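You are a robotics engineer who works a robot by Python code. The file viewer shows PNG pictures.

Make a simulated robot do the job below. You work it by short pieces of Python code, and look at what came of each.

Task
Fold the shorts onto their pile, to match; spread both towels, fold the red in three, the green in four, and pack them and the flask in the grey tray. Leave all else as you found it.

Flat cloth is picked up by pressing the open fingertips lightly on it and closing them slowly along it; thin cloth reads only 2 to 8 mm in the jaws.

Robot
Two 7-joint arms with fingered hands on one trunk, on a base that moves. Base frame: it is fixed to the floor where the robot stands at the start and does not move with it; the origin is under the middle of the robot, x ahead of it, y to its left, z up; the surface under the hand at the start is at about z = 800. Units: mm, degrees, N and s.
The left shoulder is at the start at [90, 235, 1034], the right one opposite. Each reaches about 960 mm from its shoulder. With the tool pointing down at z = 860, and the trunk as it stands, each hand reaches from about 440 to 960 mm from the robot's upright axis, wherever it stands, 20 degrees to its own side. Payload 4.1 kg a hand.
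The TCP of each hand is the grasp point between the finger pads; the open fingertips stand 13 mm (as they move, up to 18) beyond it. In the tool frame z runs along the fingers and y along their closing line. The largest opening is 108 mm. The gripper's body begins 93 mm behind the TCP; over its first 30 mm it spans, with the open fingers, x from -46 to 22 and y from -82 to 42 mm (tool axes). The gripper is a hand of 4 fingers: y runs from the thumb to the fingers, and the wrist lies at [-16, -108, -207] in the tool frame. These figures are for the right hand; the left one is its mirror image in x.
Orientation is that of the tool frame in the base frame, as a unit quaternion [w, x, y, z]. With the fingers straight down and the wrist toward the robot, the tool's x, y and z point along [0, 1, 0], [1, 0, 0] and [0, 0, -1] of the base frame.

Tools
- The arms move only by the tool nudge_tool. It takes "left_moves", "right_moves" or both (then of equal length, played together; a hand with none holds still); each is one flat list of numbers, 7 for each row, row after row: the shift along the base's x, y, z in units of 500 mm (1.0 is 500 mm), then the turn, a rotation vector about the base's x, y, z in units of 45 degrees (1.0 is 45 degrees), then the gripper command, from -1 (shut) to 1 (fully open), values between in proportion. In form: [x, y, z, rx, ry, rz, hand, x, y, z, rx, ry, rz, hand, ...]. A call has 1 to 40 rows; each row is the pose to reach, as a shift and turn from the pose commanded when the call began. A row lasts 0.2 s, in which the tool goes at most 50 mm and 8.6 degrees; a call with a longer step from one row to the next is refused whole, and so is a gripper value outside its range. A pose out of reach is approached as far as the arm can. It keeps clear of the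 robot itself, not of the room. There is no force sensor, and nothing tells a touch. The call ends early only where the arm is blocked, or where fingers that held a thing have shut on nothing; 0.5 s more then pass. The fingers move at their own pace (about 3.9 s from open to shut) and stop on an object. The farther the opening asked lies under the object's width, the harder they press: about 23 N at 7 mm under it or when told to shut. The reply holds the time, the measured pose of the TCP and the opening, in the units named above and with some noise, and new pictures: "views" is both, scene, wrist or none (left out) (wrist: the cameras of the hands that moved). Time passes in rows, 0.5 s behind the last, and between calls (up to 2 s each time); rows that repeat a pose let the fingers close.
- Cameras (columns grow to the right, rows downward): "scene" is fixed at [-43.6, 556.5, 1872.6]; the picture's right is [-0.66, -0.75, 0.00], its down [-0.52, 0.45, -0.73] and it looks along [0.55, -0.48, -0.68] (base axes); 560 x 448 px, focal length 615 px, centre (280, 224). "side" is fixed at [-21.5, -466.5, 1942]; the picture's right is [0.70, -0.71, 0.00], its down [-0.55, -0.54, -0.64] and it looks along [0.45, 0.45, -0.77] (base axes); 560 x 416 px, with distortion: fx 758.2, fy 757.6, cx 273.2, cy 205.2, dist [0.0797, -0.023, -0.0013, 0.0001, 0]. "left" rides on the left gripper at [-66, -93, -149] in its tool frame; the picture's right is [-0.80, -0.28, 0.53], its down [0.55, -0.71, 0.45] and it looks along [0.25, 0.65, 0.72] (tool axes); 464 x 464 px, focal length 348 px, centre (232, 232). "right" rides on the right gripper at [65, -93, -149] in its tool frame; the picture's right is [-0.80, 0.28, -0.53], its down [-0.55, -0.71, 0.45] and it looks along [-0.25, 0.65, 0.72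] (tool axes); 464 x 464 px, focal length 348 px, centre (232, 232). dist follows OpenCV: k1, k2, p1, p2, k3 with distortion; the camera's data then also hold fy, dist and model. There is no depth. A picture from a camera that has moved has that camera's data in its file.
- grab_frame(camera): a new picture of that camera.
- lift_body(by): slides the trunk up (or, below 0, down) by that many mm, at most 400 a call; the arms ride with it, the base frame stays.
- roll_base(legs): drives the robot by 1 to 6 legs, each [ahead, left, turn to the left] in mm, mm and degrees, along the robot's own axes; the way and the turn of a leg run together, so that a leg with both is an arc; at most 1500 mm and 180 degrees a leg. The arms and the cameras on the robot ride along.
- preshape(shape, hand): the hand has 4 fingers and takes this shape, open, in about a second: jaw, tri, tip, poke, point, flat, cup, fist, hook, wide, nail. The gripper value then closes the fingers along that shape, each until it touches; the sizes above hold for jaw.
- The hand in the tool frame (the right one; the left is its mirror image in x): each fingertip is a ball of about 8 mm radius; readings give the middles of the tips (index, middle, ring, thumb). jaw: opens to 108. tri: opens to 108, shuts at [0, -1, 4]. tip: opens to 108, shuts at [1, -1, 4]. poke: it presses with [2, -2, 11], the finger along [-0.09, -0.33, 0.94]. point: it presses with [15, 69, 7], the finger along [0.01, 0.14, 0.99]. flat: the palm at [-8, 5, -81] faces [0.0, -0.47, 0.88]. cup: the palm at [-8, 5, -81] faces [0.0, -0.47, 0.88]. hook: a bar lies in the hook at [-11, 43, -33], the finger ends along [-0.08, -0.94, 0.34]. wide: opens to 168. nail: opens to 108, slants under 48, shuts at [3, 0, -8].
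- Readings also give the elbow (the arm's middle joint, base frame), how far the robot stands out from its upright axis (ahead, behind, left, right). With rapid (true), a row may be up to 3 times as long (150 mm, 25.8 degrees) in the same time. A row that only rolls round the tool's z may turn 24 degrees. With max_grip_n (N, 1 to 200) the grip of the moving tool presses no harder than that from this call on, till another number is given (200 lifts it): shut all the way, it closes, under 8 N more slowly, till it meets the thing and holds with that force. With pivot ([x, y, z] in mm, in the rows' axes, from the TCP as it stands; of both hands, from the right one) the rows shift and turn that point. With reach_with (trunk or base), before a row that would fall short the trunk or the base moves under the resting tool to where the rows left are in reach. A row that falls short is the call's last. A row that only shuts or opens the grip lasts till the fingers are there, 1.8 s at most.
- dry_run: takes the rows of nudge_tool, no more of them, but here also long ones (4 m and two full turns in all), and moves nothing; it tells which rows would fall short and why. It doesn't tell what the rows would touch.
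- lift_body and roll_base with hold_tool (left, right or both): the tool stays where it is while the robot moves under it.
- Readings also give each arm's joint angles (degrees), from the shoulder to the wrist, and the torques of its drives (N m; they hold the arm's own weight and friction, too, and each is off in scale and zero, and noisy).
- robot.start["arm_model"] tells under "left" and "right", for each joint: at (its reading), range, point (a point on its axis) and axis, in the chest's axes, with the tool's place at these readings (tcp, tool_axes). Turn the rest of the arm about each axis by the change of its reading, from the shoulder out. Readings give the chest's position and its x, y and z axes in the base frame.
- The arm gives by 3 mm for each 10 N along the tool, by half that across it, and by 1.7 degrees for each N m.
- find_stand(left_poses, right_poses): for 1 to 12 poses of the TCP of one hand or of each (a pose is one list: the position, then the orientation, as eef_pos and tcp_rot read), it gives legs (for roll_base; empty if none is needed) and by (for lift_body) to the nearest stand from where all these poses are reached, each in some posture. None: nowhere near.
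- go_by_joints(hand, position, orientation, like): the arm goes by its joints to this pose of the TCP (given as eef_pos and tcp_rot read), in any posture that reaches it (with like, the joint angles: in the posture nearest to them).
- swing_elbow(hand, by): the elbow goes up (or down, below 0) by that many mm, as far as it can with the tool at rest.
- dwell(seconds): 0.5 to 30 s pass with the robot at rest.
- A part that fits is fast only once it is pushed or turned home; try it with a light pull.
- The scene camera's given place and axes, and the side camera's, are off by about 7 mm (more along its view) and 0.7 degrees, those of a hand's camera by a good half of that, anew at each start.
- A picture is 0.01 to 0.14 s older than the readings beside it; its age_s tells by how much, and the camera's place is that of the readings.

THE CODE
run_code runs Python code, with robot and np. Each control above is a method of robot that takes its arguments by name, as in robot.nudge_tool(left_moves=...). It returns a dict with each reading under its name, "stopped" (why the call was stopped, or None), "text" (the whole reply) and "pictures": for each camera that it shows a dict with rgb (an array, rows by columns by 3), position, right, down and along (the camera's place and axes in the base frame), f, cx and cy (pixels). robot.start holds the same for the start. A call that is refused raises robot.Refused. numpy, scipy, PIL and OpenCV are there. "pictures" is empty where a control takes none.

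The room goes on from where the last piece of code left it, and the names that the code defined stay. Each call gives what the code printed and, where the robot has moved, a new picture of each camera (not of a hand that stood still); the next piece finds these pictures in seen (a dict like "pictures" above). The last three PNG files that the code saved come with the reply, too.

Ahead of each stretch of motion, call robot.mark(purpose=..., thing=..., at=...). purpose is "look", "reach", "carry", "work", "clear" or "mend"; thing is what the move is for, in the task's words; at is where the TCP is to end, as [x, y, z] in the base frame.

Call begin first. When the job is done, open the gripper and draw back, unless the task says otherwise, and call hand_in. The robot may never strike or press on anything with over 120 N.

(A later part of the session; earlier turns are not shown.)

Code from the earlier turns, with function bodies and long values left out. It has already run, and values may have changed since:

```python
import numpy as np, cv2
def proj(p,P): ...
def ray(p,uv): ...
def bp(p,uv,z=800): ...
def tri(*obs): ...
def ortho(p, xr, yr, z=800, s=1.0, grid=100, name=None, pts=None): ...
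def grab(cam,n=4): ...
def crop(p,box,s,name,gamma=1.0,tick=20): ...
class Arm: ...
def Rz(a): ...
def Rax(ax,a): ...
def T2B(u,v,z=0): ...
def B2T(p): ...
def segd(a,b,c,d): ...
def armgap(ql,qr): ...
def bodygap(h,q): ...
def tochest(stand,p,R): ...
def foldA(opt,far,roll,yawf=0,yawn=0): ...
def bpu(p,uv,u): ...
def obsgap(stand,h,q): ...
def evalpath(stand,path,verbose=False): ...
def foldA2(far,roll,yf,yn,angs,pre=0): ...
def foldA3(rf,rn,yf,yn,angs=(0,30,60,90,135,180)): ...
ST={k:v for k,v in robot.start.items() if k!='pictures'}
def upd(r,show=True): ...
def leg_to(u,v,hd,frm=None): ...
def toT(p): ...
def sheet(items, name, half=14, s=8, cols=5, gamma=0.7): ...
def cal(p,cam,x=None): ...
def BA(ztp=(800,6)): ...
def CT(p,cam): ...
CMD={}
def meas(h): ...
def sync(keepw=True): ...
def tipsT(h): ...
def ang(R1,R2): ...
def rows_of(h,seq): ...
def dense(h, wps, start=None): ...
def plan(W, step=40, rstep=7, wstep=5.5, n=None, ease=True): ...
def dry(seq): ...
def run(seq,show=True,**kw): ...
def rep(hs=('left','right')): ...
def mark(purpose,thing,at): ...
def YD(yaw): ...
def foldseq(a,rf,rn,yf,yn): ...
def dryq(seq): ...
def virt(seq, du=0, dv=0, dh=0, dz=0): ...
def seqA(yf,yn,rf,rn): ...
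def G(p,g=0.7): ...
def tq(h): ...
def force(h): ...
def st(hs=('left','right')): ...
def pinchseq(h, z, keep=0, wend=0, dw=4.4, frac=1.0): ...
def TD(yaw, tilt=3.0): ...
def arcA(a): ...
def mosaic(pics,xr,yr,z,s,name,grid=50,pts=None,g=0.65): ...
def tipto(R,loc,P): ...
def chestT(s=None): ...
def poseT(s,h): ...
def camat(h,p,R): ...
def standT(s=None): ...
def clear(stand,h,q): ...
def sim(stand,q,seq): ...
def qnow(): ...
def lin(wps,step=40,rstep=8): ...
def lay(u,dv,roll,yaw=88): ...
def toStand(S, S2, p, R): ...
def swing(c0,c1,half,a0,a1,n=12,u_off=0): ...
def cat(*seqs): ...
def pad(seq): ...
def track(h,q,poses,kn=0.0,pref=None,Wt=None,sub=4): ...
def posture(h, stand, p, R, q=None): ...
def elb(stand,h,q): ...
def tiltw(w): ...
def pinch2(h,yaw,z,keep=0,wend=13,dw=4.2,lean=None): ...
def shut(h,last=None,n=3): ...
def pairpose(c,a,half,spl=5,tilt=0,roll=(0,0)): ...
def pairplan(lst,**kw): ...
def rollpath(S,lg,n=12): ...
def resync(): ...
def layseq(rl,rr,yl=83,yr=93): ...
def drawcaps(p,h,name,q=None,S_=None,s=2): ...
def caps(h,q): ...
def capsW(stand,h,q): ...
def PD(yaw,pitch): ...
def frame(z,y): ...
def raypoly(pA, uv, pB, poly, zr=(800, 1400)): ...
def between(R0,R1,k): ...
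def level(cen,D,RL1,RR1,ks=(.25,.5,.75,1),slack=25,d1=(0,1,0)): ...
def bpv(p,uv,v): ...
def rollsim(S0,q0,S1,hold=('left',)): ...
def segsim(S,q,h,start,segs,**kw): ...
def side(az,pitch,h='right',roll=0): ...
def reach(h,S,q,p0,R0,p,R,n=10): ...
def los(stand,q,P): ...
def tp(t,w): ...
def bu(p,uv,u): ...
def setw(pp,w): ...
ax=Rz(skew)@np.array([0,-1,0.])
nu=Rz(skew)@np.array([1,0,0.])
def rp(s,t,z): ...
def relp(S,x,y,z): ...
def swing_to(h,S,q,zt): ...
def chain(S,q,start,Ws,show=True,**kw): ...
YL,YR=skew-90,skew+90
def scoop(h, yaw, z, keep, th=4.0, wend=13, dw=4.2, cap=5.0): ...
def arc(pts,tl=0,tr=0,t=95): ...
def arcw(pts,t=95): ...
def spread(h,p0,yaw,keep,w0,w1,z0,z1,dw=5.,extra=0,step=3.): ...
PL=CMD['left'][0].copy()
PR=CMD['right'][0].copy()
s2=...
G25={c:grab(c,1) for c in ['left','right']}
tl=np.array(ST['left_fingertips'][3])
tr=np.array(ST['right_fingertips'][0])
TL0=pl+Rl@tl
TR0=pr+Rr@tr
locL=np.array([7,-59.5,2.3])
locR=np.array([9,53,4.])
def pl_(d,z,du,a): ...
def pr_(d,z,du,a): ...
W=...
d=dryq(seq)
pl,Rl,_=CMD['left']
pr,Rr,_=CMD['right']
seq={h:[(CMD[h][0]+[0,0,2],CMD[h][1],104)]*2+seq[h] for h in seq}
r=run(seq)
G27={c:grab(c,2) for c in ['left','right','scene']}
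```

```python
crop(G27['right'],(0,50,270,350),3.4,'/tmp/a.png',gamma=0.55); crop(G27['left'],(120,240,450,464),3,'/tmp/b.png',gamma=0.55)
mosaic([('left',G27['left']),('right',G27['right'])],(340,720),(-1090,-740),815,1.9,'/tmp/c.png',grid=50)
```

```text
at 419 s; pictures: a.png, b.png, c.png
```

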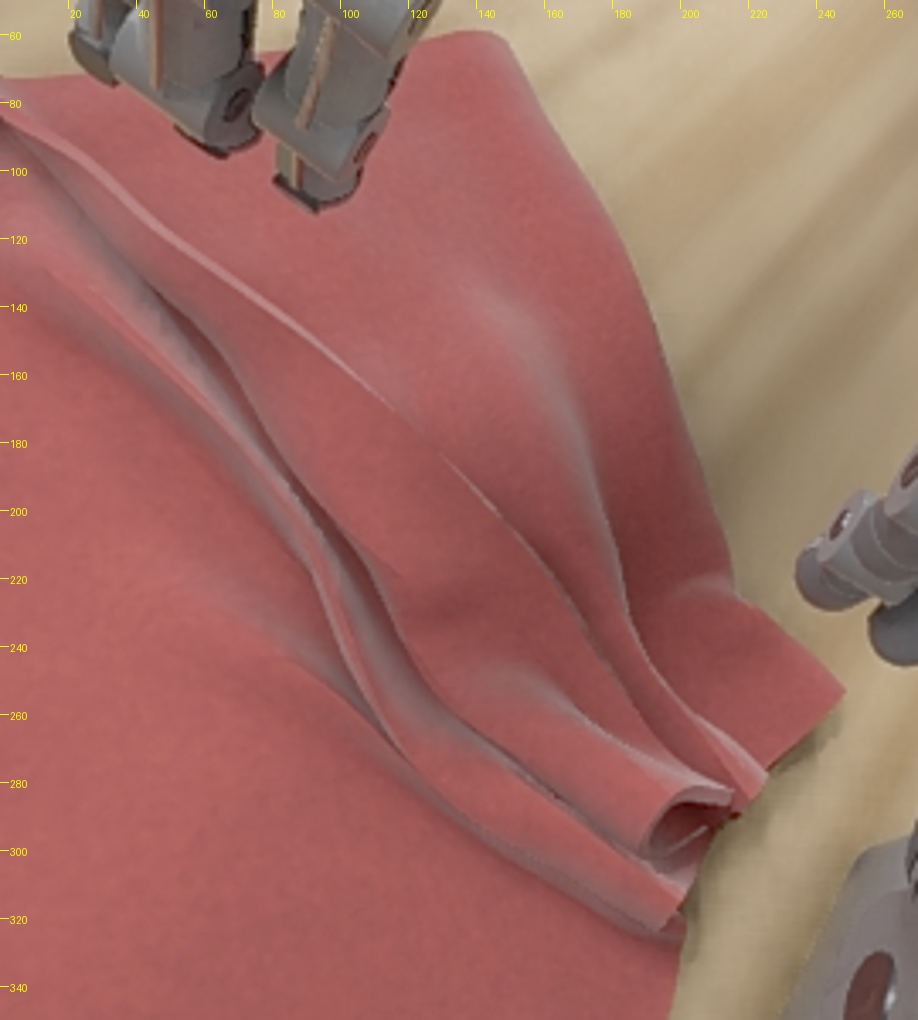

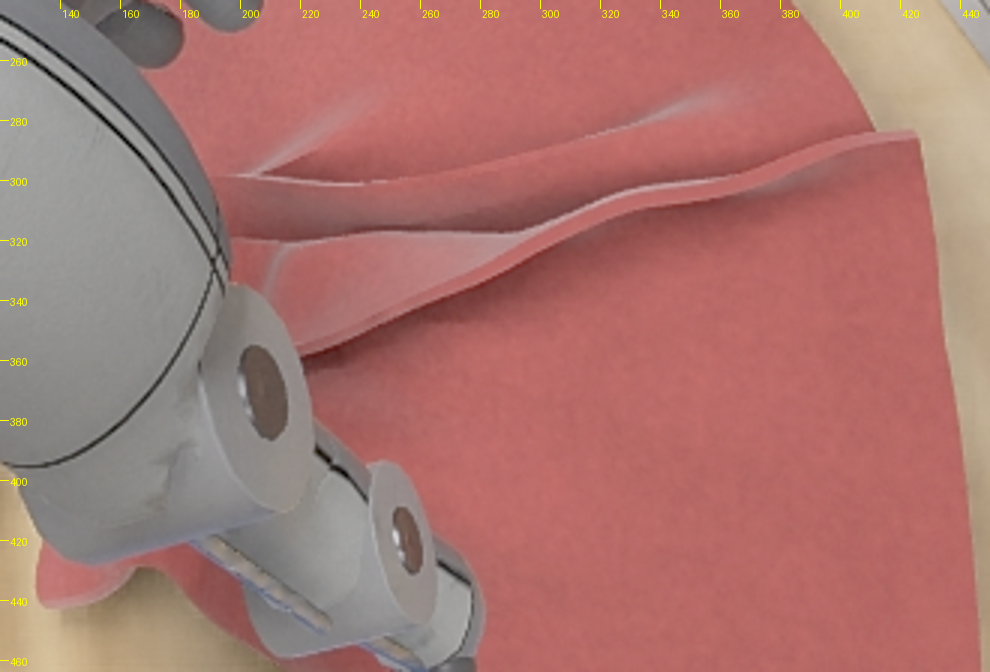

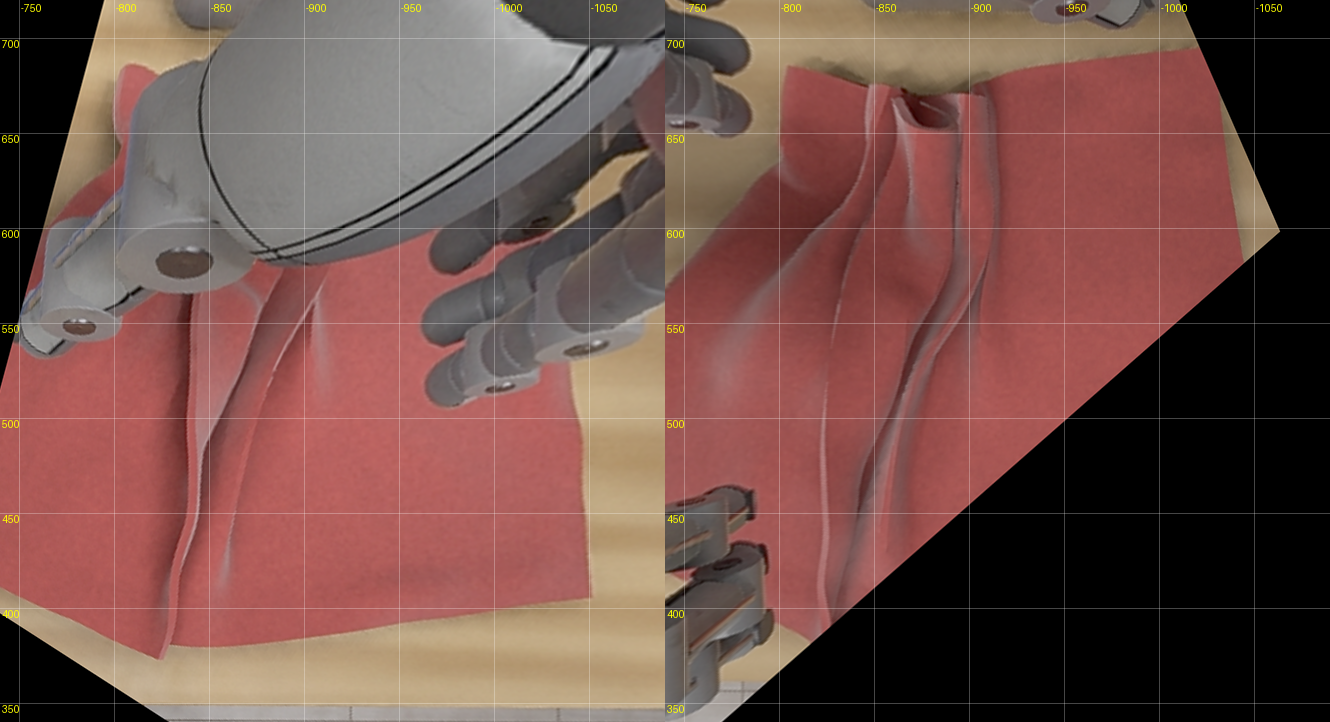

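```python
sk2=6.8; ax2=Rz(sk2)@np.array([0,-1,0.]); nu2=Rz(sk2)@np.array([1,0,0.]); O2=np.array([551.5,-1041,0.])
def ep(s,t,z): return O2+ax2*s+nu2*t+[0,0,z]
YL2,YR2=sk2-90,sk2+90
Wa={'left':[(ep(-28,-95,880),TD(YL2,0),70)],'right':[(ep(-28,95,880),TD(YR2,4),70)]}
def hp(v,z,a=0,uc=530,sk=0,half=95):
    d=Rz(sk)@np.array([half,0,0]); c=np.array([uc,v,z],float)
    return {'left':[(c-d,TD(sk-90,a),0)],'right':[(c+d,TD(sk+90,a),0)]}
def join(*Ws): return {h:sum((W[h] for W in Ws),[]) for h in Ws[0]}
for dz in (0,100):
  for a in (10,25):
    S=standT(); S=(S[0],S[1],S[2],S[3]+dz); q=qnow()
    if dz: q={h:track(h,q[h],[tochest(S,*CMD[h][:2])]*4,0.005)[-1] for h in q}
    print(dz,a)
    q,o=chain(S,q,{},[Wa,{'left':[(ep(-56,-95,813),None,0)],'right':[(ep(-56,95,813),None,0)]},join(hp(-900,1000,5,545,5),hp(-750,1250,a),hp(-600,1375,a)),hp(-795,1140,a*.7),hp(-600,945,3),hp(-735,825,3)])
```

```text
0 10
     8 {'err': 0, 'table': 132, 'arms': 94, 'body': 218, 'flask': 443, 'ext': 631} [([73, -3, -71, 85, 61, -59, 13], [386, -580, 1060]), ([52, 60, -44, 80, 114, -78, -70], [343, -1213, 1105])]
     14 {'err': 0, 'table': 65, 'arms': 94, 'body': 214, 'flask': 556, 'ext': 637} [([66, -1, -76, 86, 56, -55, 11], [375, -554, 1020]), ([48, 55, -45, 78, 109, -74, -71], [345, -1194, 1064])]
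     19 {'err': 0, 'table': 83, 'arms': 95, 'body': 218, 'flask': 414, 'ext': 694} [([90, 51, -17, 102, 126, -95, -2], [350, -271, 1291]), ([109, 29, -41, 55, 111, -88, -22], [428, -929, 1365])]
     9 {'err': 0, 'table': 284, 'arms': 104, 'body': 220, 'flask': 395, 'ext': 684} [([78, 31, -42, 121, 92, -74, 9], [406, -365, 1166]), ([74, 53, -39, 95, 111, -79, -27], [410, -1143, 1197])]
     8 {'err': 0, 'table': 174, 'arms': 96, 'body': 222, 'flask': 311, 'ext': 610} [([48, 53, -42, 131, 90, -70, -17], [269, -203, 1058]), ([70, 29, -56, 87, 88, -63, -20], [448, -1000, 1104])]
     6 {'err': 0, 'table': 77, 'arms': 96, 'body': 226, 'flask': 310, 'ext': 606} [([45, 32, -59, 121, 65, -66, -11], [301, -313, 965]), ([55, 39, -56, 91, 89, -59, -35], [399, -1098, 1043])]
0 25
     8 {'err': 0, 'table': 132, 'arms': 94, 'body': 218, 'flask': 443, 'ext': 631} [([73, -3, -71, 85, 61, -59, 13], [386, -580, 1060]), ([52, 60, -44, 80, 114, -78, -70], [343, -1213, 1105])]
     14 {'err': 0, 'table': 65, 'arms': 94, 'body': 214, 'flask': 556, 'ext': 637} [([66, -1, -76, 86, 56, -55, 11], [375, -554, 1020]), ([48, 55, -45, 78, 109, -74, -71], [345, -1194, 1064])]
     19 {'err': 0, 'table': 83, 'arms': 95, 'body': 218, 'flask': 369, 'ext': 662} [([80, 52, -9, 107, 126, -84, -3], [343, -246, 1238]), ([100, 35, -37, 69, 114, -73, -20], [444, -984, 1318])]
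     9 {'err': 0, 'table': 245, 'arms': 117, 'body': 225, 'flask': 359, 'ext': 654} [([71, 33, -39, 125, 90, -67, 7], [392, -341, 1127]), ([68, 55, -34, 96, 116, -72, -31], [397, -1162, 1172])]
     8 {'err': 0, 'table': 175, 'arms': 96, 'body': 227, 'flask': 311, 'ext': 610} [([48, 53, -42, 131, 90, -70, -17], [270, -202, 1059]), ([71, 29, -57, 87, 88, -63, -20], [449, -1002, 1109])]
     6 {'err': 0, 'table': 77, 'arms': 96, 'body': 226, 'flask': 310, 'ext': 606} [([45, 32, -59, 121, 65, -66, -11], [302, -313, 965]), ([56, 40, -57, 91, 90, -58, -35], [401, -1099, 1048])]
100 10
     8 {'err': 0, 'table': 132, 'arms': 94, 'body': 184, 'flask': 459, 'ext': 656} [([64, -7, -76, 77, 55, -52, 7], [356, -588, 1103]), ([47, 54, -46, 71, 110, -74, -79], [345, -1190, 1157])]
     14 {'err': 0, 'table': 65, 'arms': 94, 'body': 176, 'flask': 587, 'ext': 671} [([58, -5, -81, 75, 53, -47, 4], [341, -568, 1070]), ([45, 47, -47, 66, 106, -71, -82], [349, -1159, 1118])]
     19 {'err': 0, 'table': 83, 'arms': 95, 'body': 188, 'flask': 418, 'ext': 663} [([79, 56, -21, 115, 124, -84, -6], [328, -229, 1336]), ([96, 33, -43, 74, 108, -79, -18], [452, -974, 1391])]
     9 {'err': 0, 'table': 324, 'arms': 104, 'body': 219, 'flask': 400, 'ext': 641} [([69, 32, -51, 125, 82, -68, 7], [390, -348, 1208]), ([65, 53, -42, 99, 106, -72, -30], [399, -1154, 1242])]
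     8 {'err': 0, 'table': 197, 'arms': 96, 'body': 220, 'flask': 345, 'ext': 626} [([44, 53, -54, 127, 81, -60, -23], [252, -201, 1134]), ([63, 25, -59, 82, 83, -58, -26], [431, -991, 1148])]
     6 {'err': 0, 'table': 77, 'arms': 96, 'body': 226, 'flask': 344, 'ext': 631} [([41, 30, -67, 111, 61, -56, -19], [279, -319, 1037]), ([50, 33, -58, 81, 87, -54, -45], [385, -1072, 1096])]
100 25
     8 {'err': 0, 'table': 132, 'arms': 94, 'body': 184, 'flask': 459, 'ext': 656} [([64, -7, -76, 77, 55, -52, 7], [356, -588, 1103]), ([47, 54, -46, 71, 110, -74, -79], [345, -1190, 1157])]
     14 {'err': 0, 'table': 65, 'arms': 94, 'body': 176, 'flask': 587, 'ext': 671} [([58, -5, -81, 75, 53, -47, 4], [341, -568, 1070]), ([45, 47, -47, 66, 106, -71, -82], [349, -1159, 1118])]
     19 {'err': 0, 'table': 83, 'arms': 95, 'body': 188, 'flask': 378, 'ext': 663} [([68, 57, -14, 118, 126, -73, -10], [307, -204, 1287]), ([88, 37, -39, 83, 110, -66, -19], [454, -1018, 1346])]
     9 {'err': 0, 'table': 291, 'arms': 117, 'body': 224, 'flask': 370, 'ext': 616} [([63, 34, -49, 127, 81, -59, 3], [369, -322, 1175]), ([59, 53, -37, 99, 111, -67, -36], [383, -1170, 1218])]
     8 {'err': 0, 'table': 197, 'arms': 96, 'body': 226, 'flask': 345, 'ext': 626} [([44, 53, -55, 127, 82, -59, -23], [253, -200, 1137]), ([64, 25, -60, 82, 83, -58, -26], [432, -992, 1152])]
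     6 {'err': 0, 'table': 77, 'arms': 96, 'body': 226, 'flask': 344, 'ext': 631} [([41, 31, -67, 111, 61, -55, -18], [281, -318, 1039]), ([51, 34, -59, 81, 88, -54, -45], [386, -1073, 1099])]
at 419 s; pictures: none, as the robot has not moved
```

```python
seq=plan(Wa,step=35,wstep=5); print(len(seq['left']),dryq(seq))
mark('mend','red towel',ep(-28,95,880)); r=run(seq)
G28={c:grab(c,2) for c in ['left','right']}
pts=[ep(s,t,805) for s in (14,-70) for t in (-95,95)]
mosaic([('left',G28['left']),('right',G28['right'])],(370,730),(-1130,-880),805,2,'/tmp/a.png',pts=pts)
```

```text
8 every row is in reach
t 421.5 chest z 1179.7
  left [  454.6 -1024.6   878.5] err [ 0.8 -0.1 -1.5] 0.6deg w 69.7 q [ 74.  -2. -73.  87.  61. -58.  14.] elb [ 390.7 -575.9 1067. ]
  right [  642.6 -1003.2   877.8] err [ 0.1 -1.2 -2.2] 0.4deg w 71.4 q [ 52.  61. -45.  81. 114. -77. -69.] elb [  340.4 -1218.8  1109. ]
at 422 s; pictures: scene, right, left, side, a.png
```

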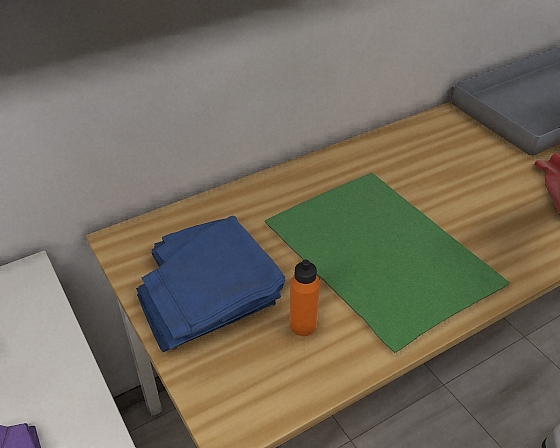

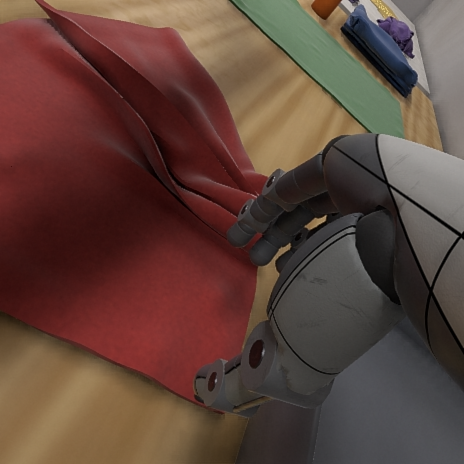

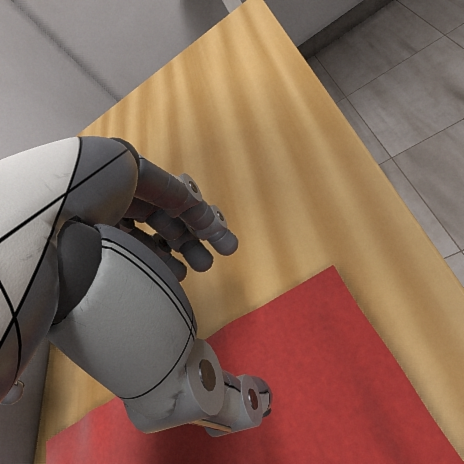

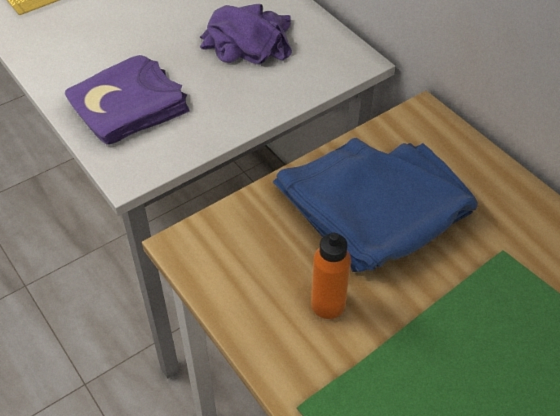

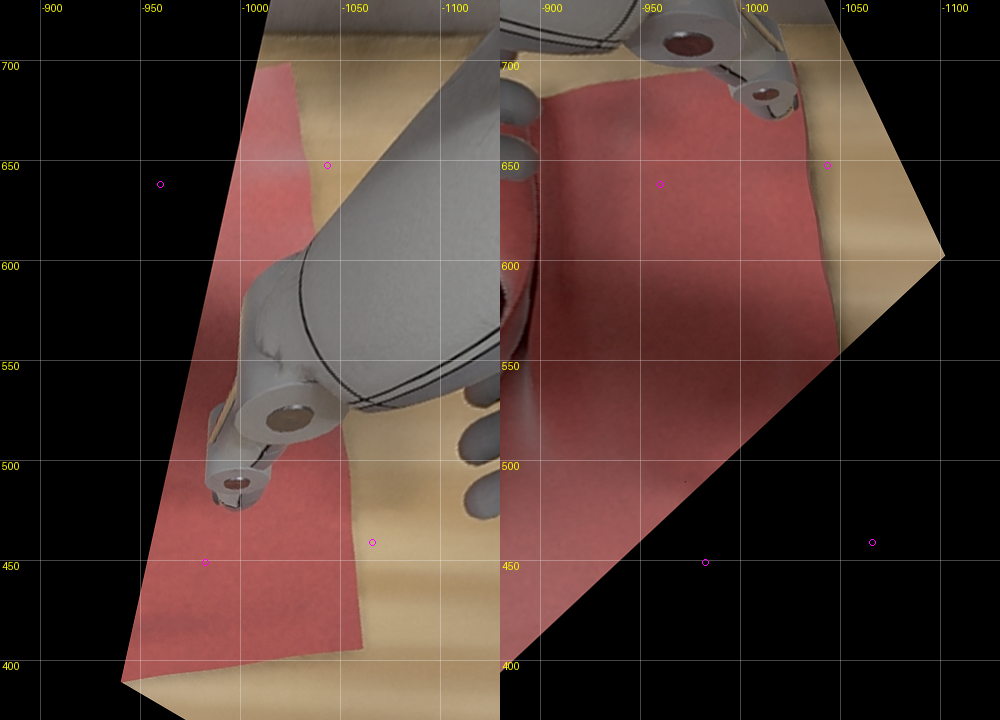

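```python
RLs=TD(YL2,-0.9); RRs=TD(YR2,4.5)
seq=plan({'left':[(ep(-23,-95,824),RLs,70)],'right':[(ep(-23,95,824),RRs,70)]},step=25)
seq=cat(seq,{'left':[(ep(-23,-95,816),RLs,70),(ep(-23,-95,812),RLs,70)],'right':[(ep(-23,95,816),RRs,70),(ep(-23,95,812.3),RRs,70)]})
mark('mend','red towel',ep(-23,95,812)); r=run(seq,show=False); st()
e={h:(meas(h)[0]-CMD[h][0])[2] for h in CMD}
if all(0.3<v<5 for v in e.values()):
    a=scoop('left',YL2,812+e['left']-2.5,-1); b=scoop('right',YR2,812.3+e['right']-2.5,+1)
    a+=shut('left',a[-1]); b+=shut('right',b[-1])
    r=run({'left':a,'right':b},show=False); st()
G29={c:grab(c,1) for c in ['left','right']}
crop(G29['left'],(100,180,400,440),3,'/tmp/a.png',gamma=0.6); crop(G29['right'],(60,180,360,440),3,'/tmp/b.png',gamma=0.6)
```

```text
left cmd z 812.0 err [-0.4 -0.6  1.2] w 69.7 tipz [5.2, 3.6, 0.6, 3.0] F [-1.4  8.2 31.1]
  right cmd z 812.3 err [ 0.1 -0.8  2.9] w 69.9 tipz [4.6, 5.5, 0.2, 2.7] F [-1.1 -7.  27.7]
  left cmd z 809.7 err [-0.  -1.6  2.6] w 11.1 tipz [3.4, 4.5, 1.1, 0.6] F [-1.1  8.7 28.3]
  right cmd z 811.7 err [ 0.2 -1.3  0.6] w 12.4 tipz [4.5, 4.7, 1.0, 0.8] F [-0.3 -6.7 31.2]
at 428 s; pictures: scene, right, left, side, a.png, b.png
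```

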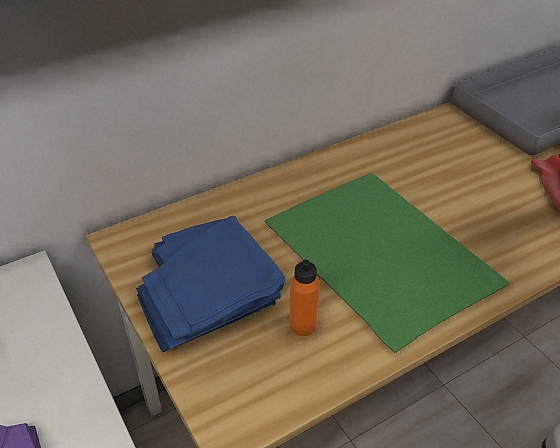

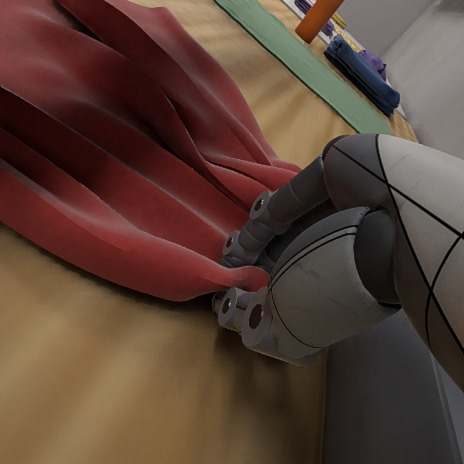

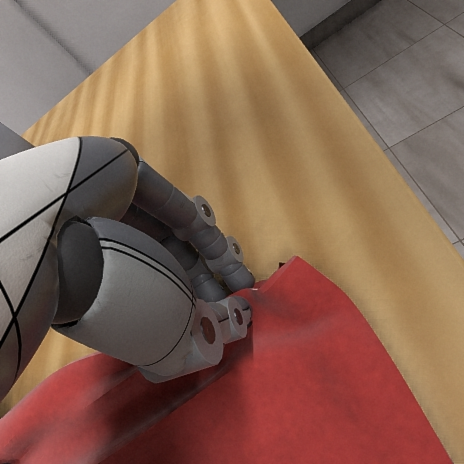

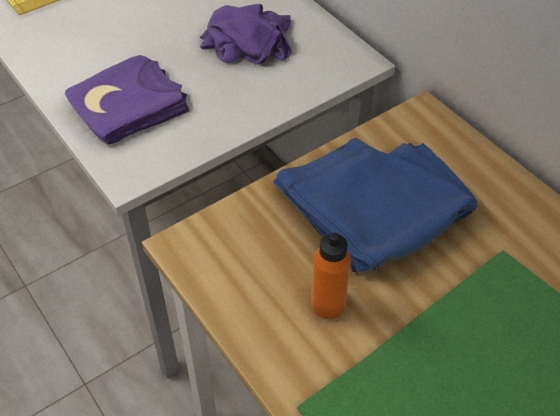

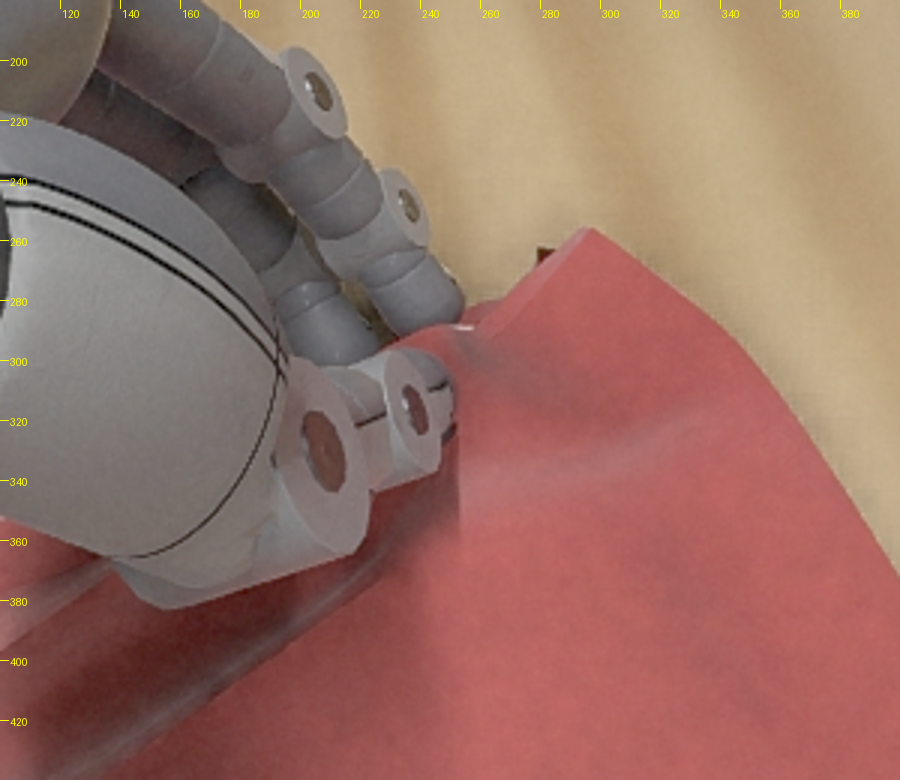

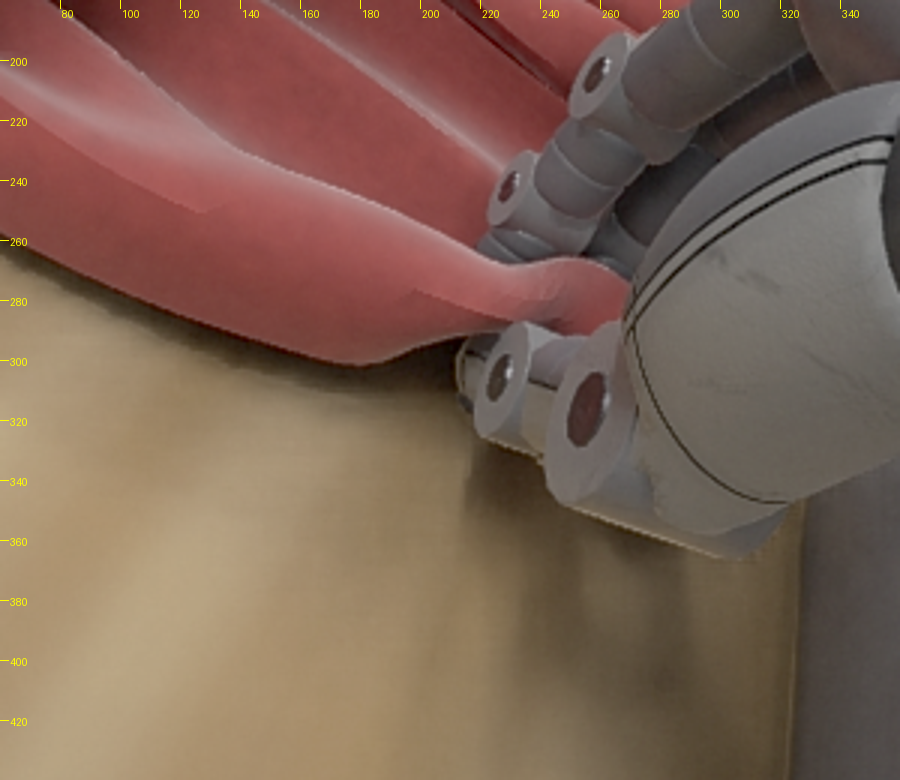

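```python
W=join({'left':[(ep(-56,-95,835),TD(YL2,3),0)],'right':[(ep(-56,95,835),TD(YR2,7),0)]},hp(-920,1000,5,545,5),hp(-780,1230,8,538,2),hp(-660,1370,10,535),hp(-600,1390,10,535))
seq=plan(W,step=32); r,q=sim(standT(),qnow(),seq); d=dryq(seq); print(len(seq['left']),r,d)
if 'every row' in d:
    mark('mend','red towel',[630,-600,1390]); r=run(seq)
    for i in range(6): robot.grab_frame(camera='scene')
    G30={c:grab(c,1) for c in ['left','right','scene']}
    crop(G30['scene'],(440,0,560,300),3.5,'/tmp/a.png',gamma=0.6,tick=20)
```

```text
24 {'err': 0, 'flask': 450, 'table': 77, 'shelf': 999, 'wall': 358, 'arms': 99, 'body': 218, 'ext': 705} every row is in reach
t 433.3 chest z 1179.6
  left [ 440.8 -599.8 1389.2] err [ 0.8  0.2 -0.8] 0.2deg w 6.3 q [102.  63. -38.  98. 138. -84. -13.] elb [ 291.4 -241.9 1363. ]
  right [ 631.  -601.1 1387.8] err [ 1.  -1.1 -2.2] 0.2deg w 10.5 q [112.  28. -44.  50. 114. -88. -24.] elb [ 418.1 -922.3 1383. ]
at 438 s; pictures: scene, right, left, side, a.png
```

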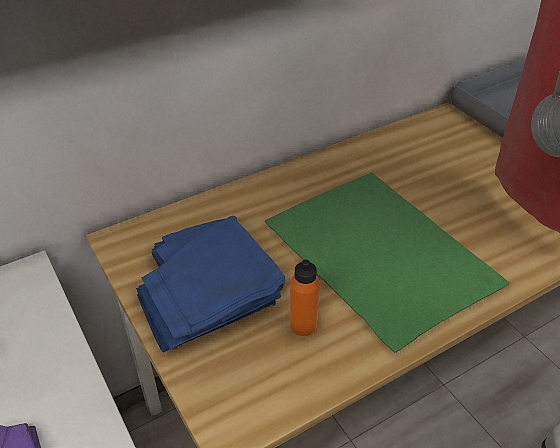

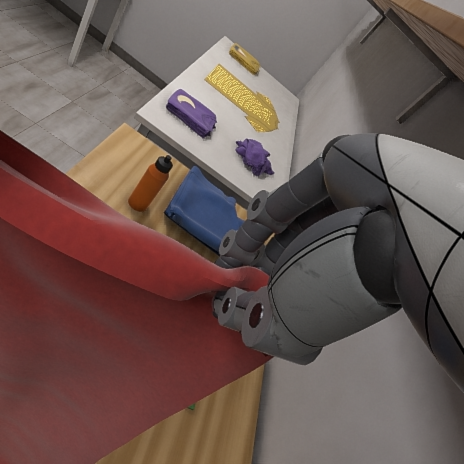

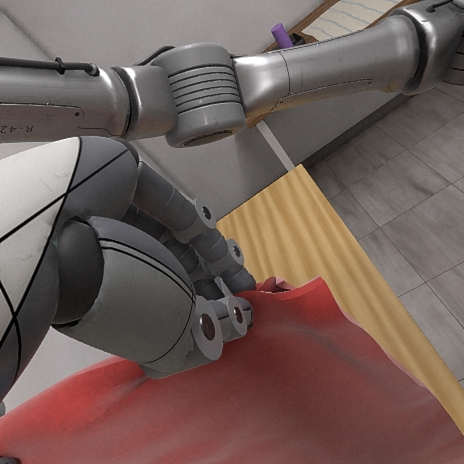

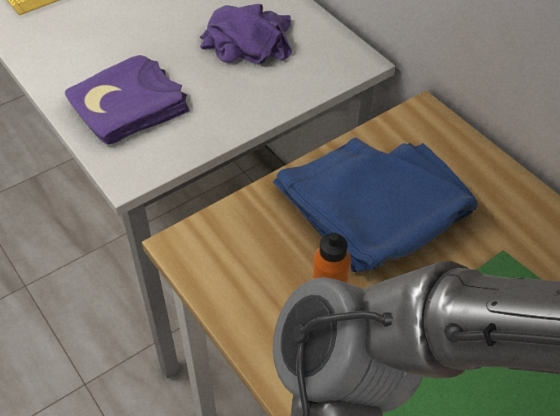

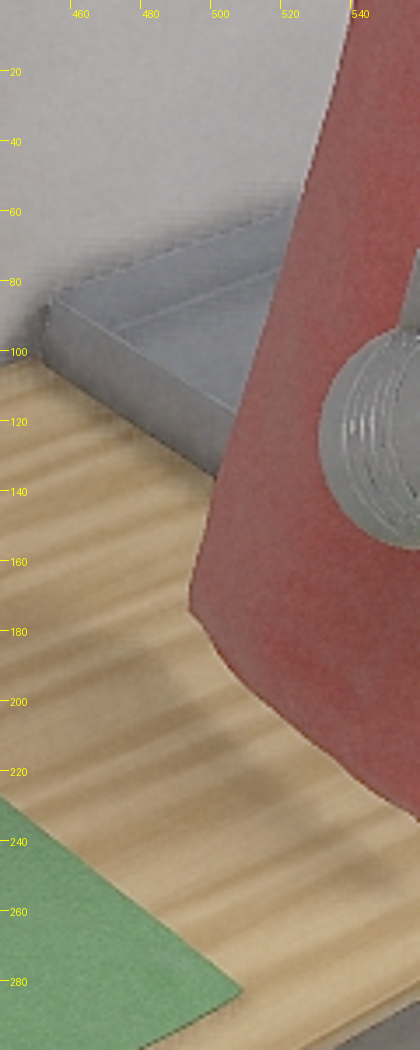

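```python
G30={c:grab(c,2) for c in ['left','right','scene']}
S7=CT(G30['scene'],'scene'); L7=CT(G30['left'],'left'); R7=CT(G30['right'],'right')
crop(G30['scene'],(480,140,560,250),8,'/tmp/a.png',gamma=0.6,tick=10)
crop(G30['left'],(230,240,464,464),3.6,'/tmp/b.png',gamma=0.6)
crop(G30['right'],(0,240,290,464),3,'/tmp/c.png',gamma=0.6)
for uv in [(494,174),(506,191),(520,203),(540,220),(559,234)]: print(uv,[bpv(S7,uv,v).round() for v in (-620,-600,-580,-560)])
fe=[(268,362),(230,382),(180,410),(130,442),(98,464)]
for uv in [(494,174),(498,150),(505,122),(515,88),(526,55)]: print('far edge',uv,raypoly(S7,uv,R7,fe+[(20,520),(-60,575)],zr=(800,1400)))
print(proj(L7,[385,-600,850]),proj(L7,[385,-600,1000]),proj(L7,[385,-600,1300]),proj(R7,[683,-600,850]))
```

```text
(494, 174) [array([ 671., -620.,  855.]), array([ 657., -600.,  872.]), array([ 643., -580.,  890.]), array([ 629., -560.,  907.])]
(506, 191) [array([ 621., -620.,  832.]), array([ 608., -600.,  850.]), array([ 595., -580.,  867.]), array([ 582., -560.,  885.])]
(520, 203) [array([ 571., -620.,  827.]), array([ 559., -600.,  845.]), array([ 547., -580.,  863.]), array([ 534., -560.,  881.])]
(540, 220) [array([ 503., -620.,  820.]), array([ 492., -600.,  838.]), array([ 481., -580.,  856.]), array([ 470., -560.,  874.])]
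(559, 234) [array([ 443., -620.,  820.]), array([ 433., -600.,  838.]), array([ 423., -580.,  856.]), array([ 413., -560.,  874.])]
far edge (494, 174) (array([ 682.4, -636.8,  840.1]), np.float64(0.6), array([ 36.4, 508.7]))
far edge (498, 150) (array([ 683.9, -625.9,  922.6]), np.float64(0.4), array([ 57.4, 493.4]))
far edge (505, 122) (array([ 682.1, -618.5, 1012.1]), np.float64(0.5), array([ 80.3, 476.4]))
far edge (515, 88) (array([ 678.6, -614. , 1111.1]), np.float64(0.1), array([109.9, 455.6]))
far edge (526, 55) (array([ 674.3, -612.9, 1198.5]), np.float64(0.1), array([142.8, 433.9]))
[481.  457.9] [461.9 433.4] [377.9 325.9] [ 53.6 478.1]
at 438 s; pictures: a.png, b.png, c.png
```

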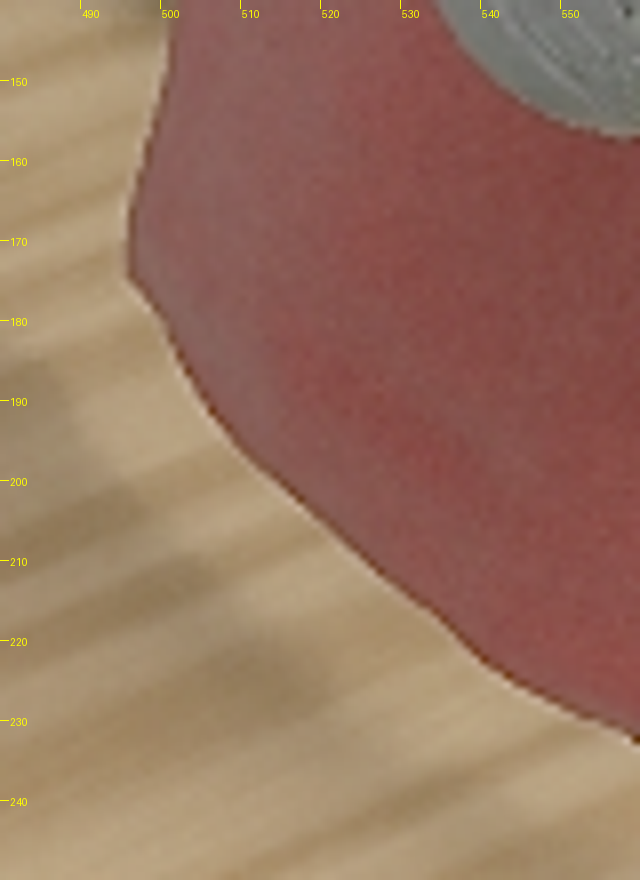

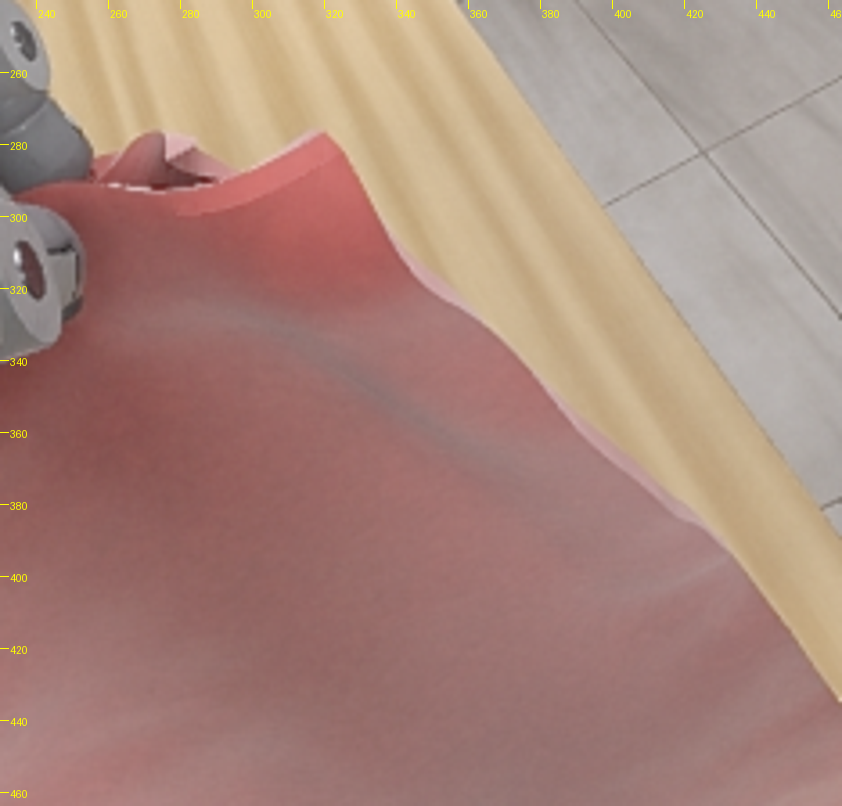

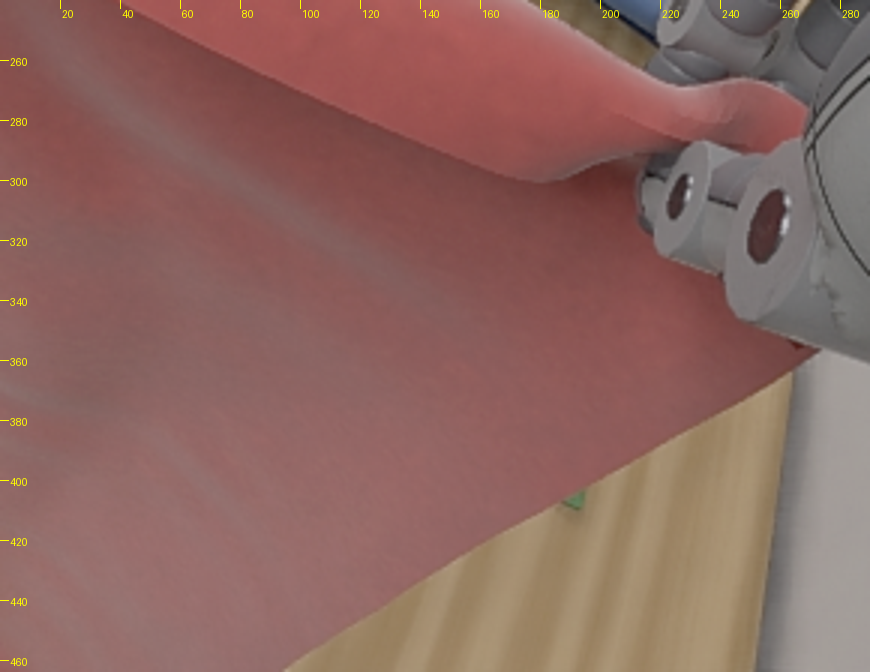

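```python
W=join(hp(-628,1349,10,535),hp(-662,1333,10,535),hp(-692,1322,10,535),hp(-770,1245,8,535),hp(-850,1164,6,535))
seq=plan(W,step=20); r,q=sim(standT(),qnow(),seq); d=dryq(seq); print(len(seq['left']),r,d)
if 'every row' in d:
    mark('work','red towel',[630,-850,1164]); r=run(seq)
    G31={c:grab(c,2) for c in ['left','right','scene']}
    crop(G31['scene'],(480,100,560,250),6,'/tmp/a.png',gamma=0.6,tick=10)
    mosaic([(c,G31[c]) for c in ('scene','left','right')],(330,740),(-960,-600),805,1.2,'/tmp/b.png')
```

```text
19 {'err': 0, 'flask': 442, 'table': 337, 'shelf': 999, 'wall': 381, 'arms': 102, 'body': 219, 'ext': 699} every row is in reach
t 442.7 chest z 1179.1
  left [ 440.1 -850.5 1162.5] err [ 0.1 -0.5 -1.5] 0.5deg w 6.3 q [100.  37. -63. 115. 103. -53.   8.] elb [ 396.  -383.2 1308. ]
  right [ 629.6 -851.5 1161.5] err [-0.4 -1.5 -2.5] 0.6deg w 10.3 q [ 78.  61. -43.  92. 119. -80. -32.] elb [  387.7 -1175.2  1233. ]
at 444 s; pictures: scene, right, left, side, a.png, b.png
```

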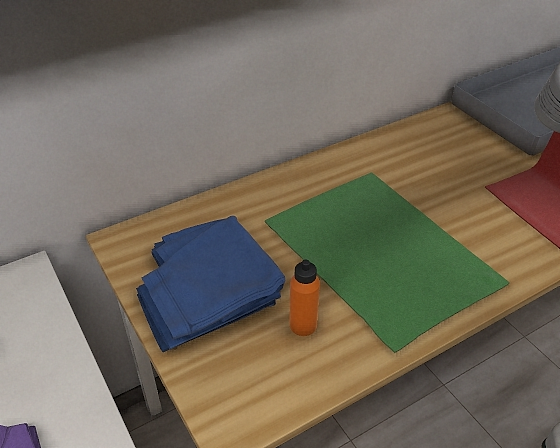

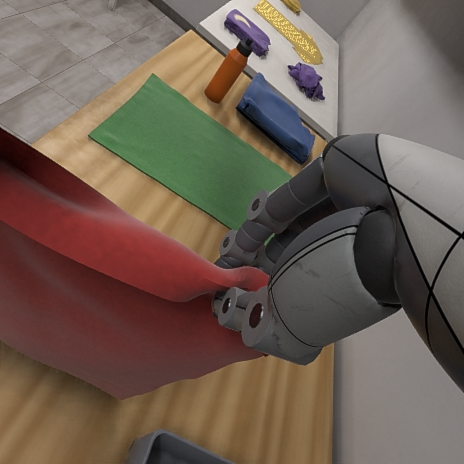

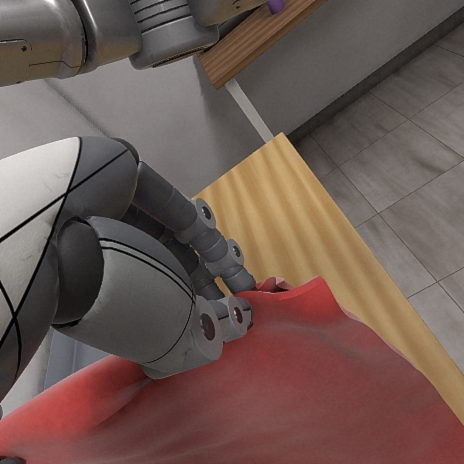

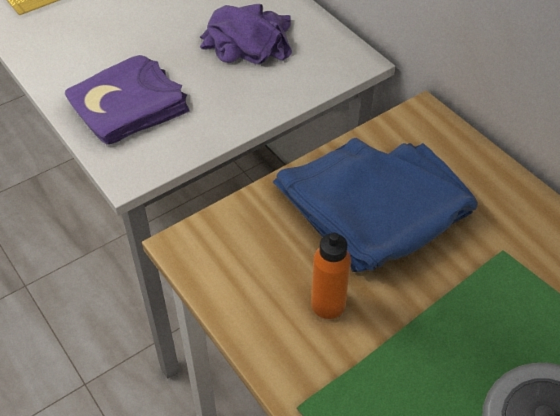

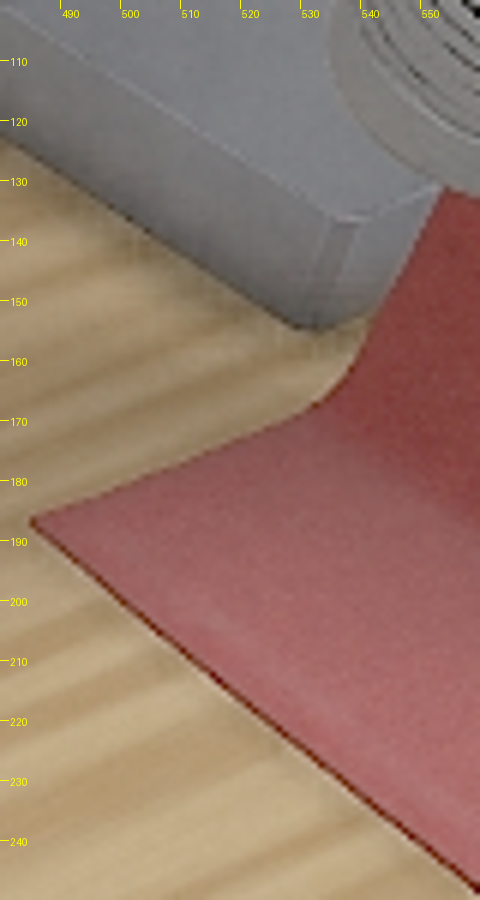

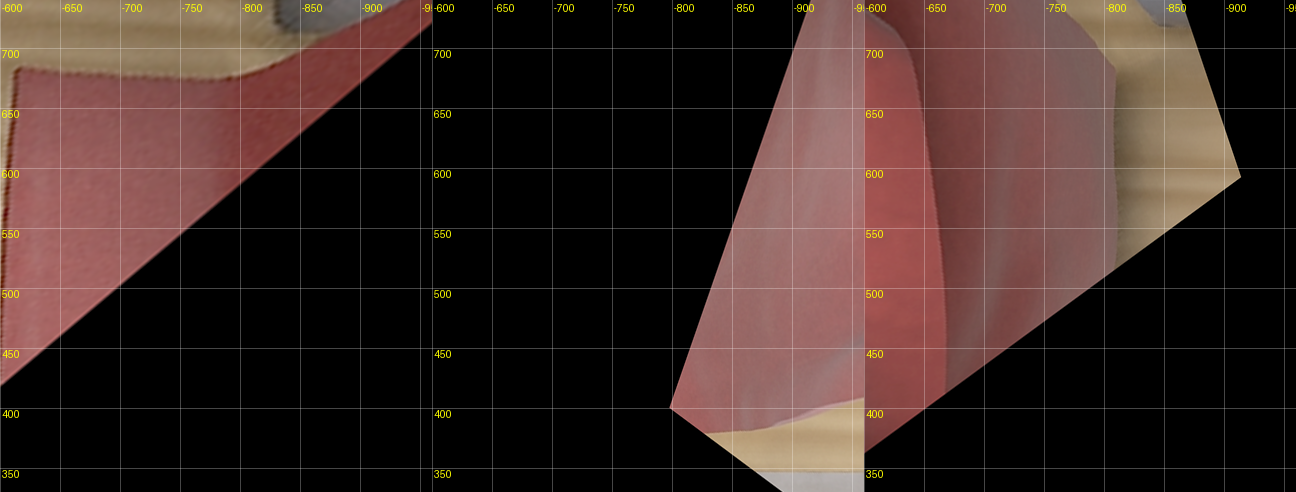

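```python
def hq(v,z,a=0,uc=530,sk=0,dz=0,w=0):
    W=hp(v,z,a,uc,sk); return {'left':[(W['left'][0][0]+[0,0,dz/2],W['left'][0][1],w)],'right':[(W['right'][0][0]-[0,0,dz/2],W['right'][0][1],w)]}
W=join(hq(-800,1161,6,528,-3,9),hq(-760,1122,5,529,-3,9),hq(-690,1048,4,532,-3,9),hq(-612,968,3,536,-3,9))
seq=plan(W,step=20); r,q=sim(standT(),qnow(),seq); d=dryq(seq); print(len(seq['left']),r,d)
if 'every row' in d:
    mark('work','red towel',[630,-617,964]); r=run(seq)
    G32={c:grab(c,2) for c in ['left','right','scene']}
    crop(G32['scene'],(460,100,560,260),6,'/tmp/a.png',gamma=0.6,tick=10)
    mosaic([(c,G32[c]) for c in ('scene','left','right')],(330,740),(-900,-540),810,1.2,'/tmp/b.png')
```

```text
18 {'err': 0, 'flask': 323, 'table': 215, 'shelf': 999, 'wall': 384, 'arms': 93, 'body': 218, 'ext': 601} every row is in reach
t 448.8 chest z 1179.7
  left [ 441.7 -606.9  971.5] err [ 0.6  0.2 -1. ] 0.3deg w 6.3 q [ 72.  64. -67. 130. 104. -50. -22.] elb [ 289.8 -191.5 1199. ]
  right [ 630.7 -617.7  961.4] err [-0.1 -0.7 -2.1] 0.3deg w 10.1 q [ 75.  34. -62.  91.  91. -58. -16.] elb [  450.4 -1027.3  1139. ]
at 449 s; pictures: scene, right, left, side, a.png, b.png
```

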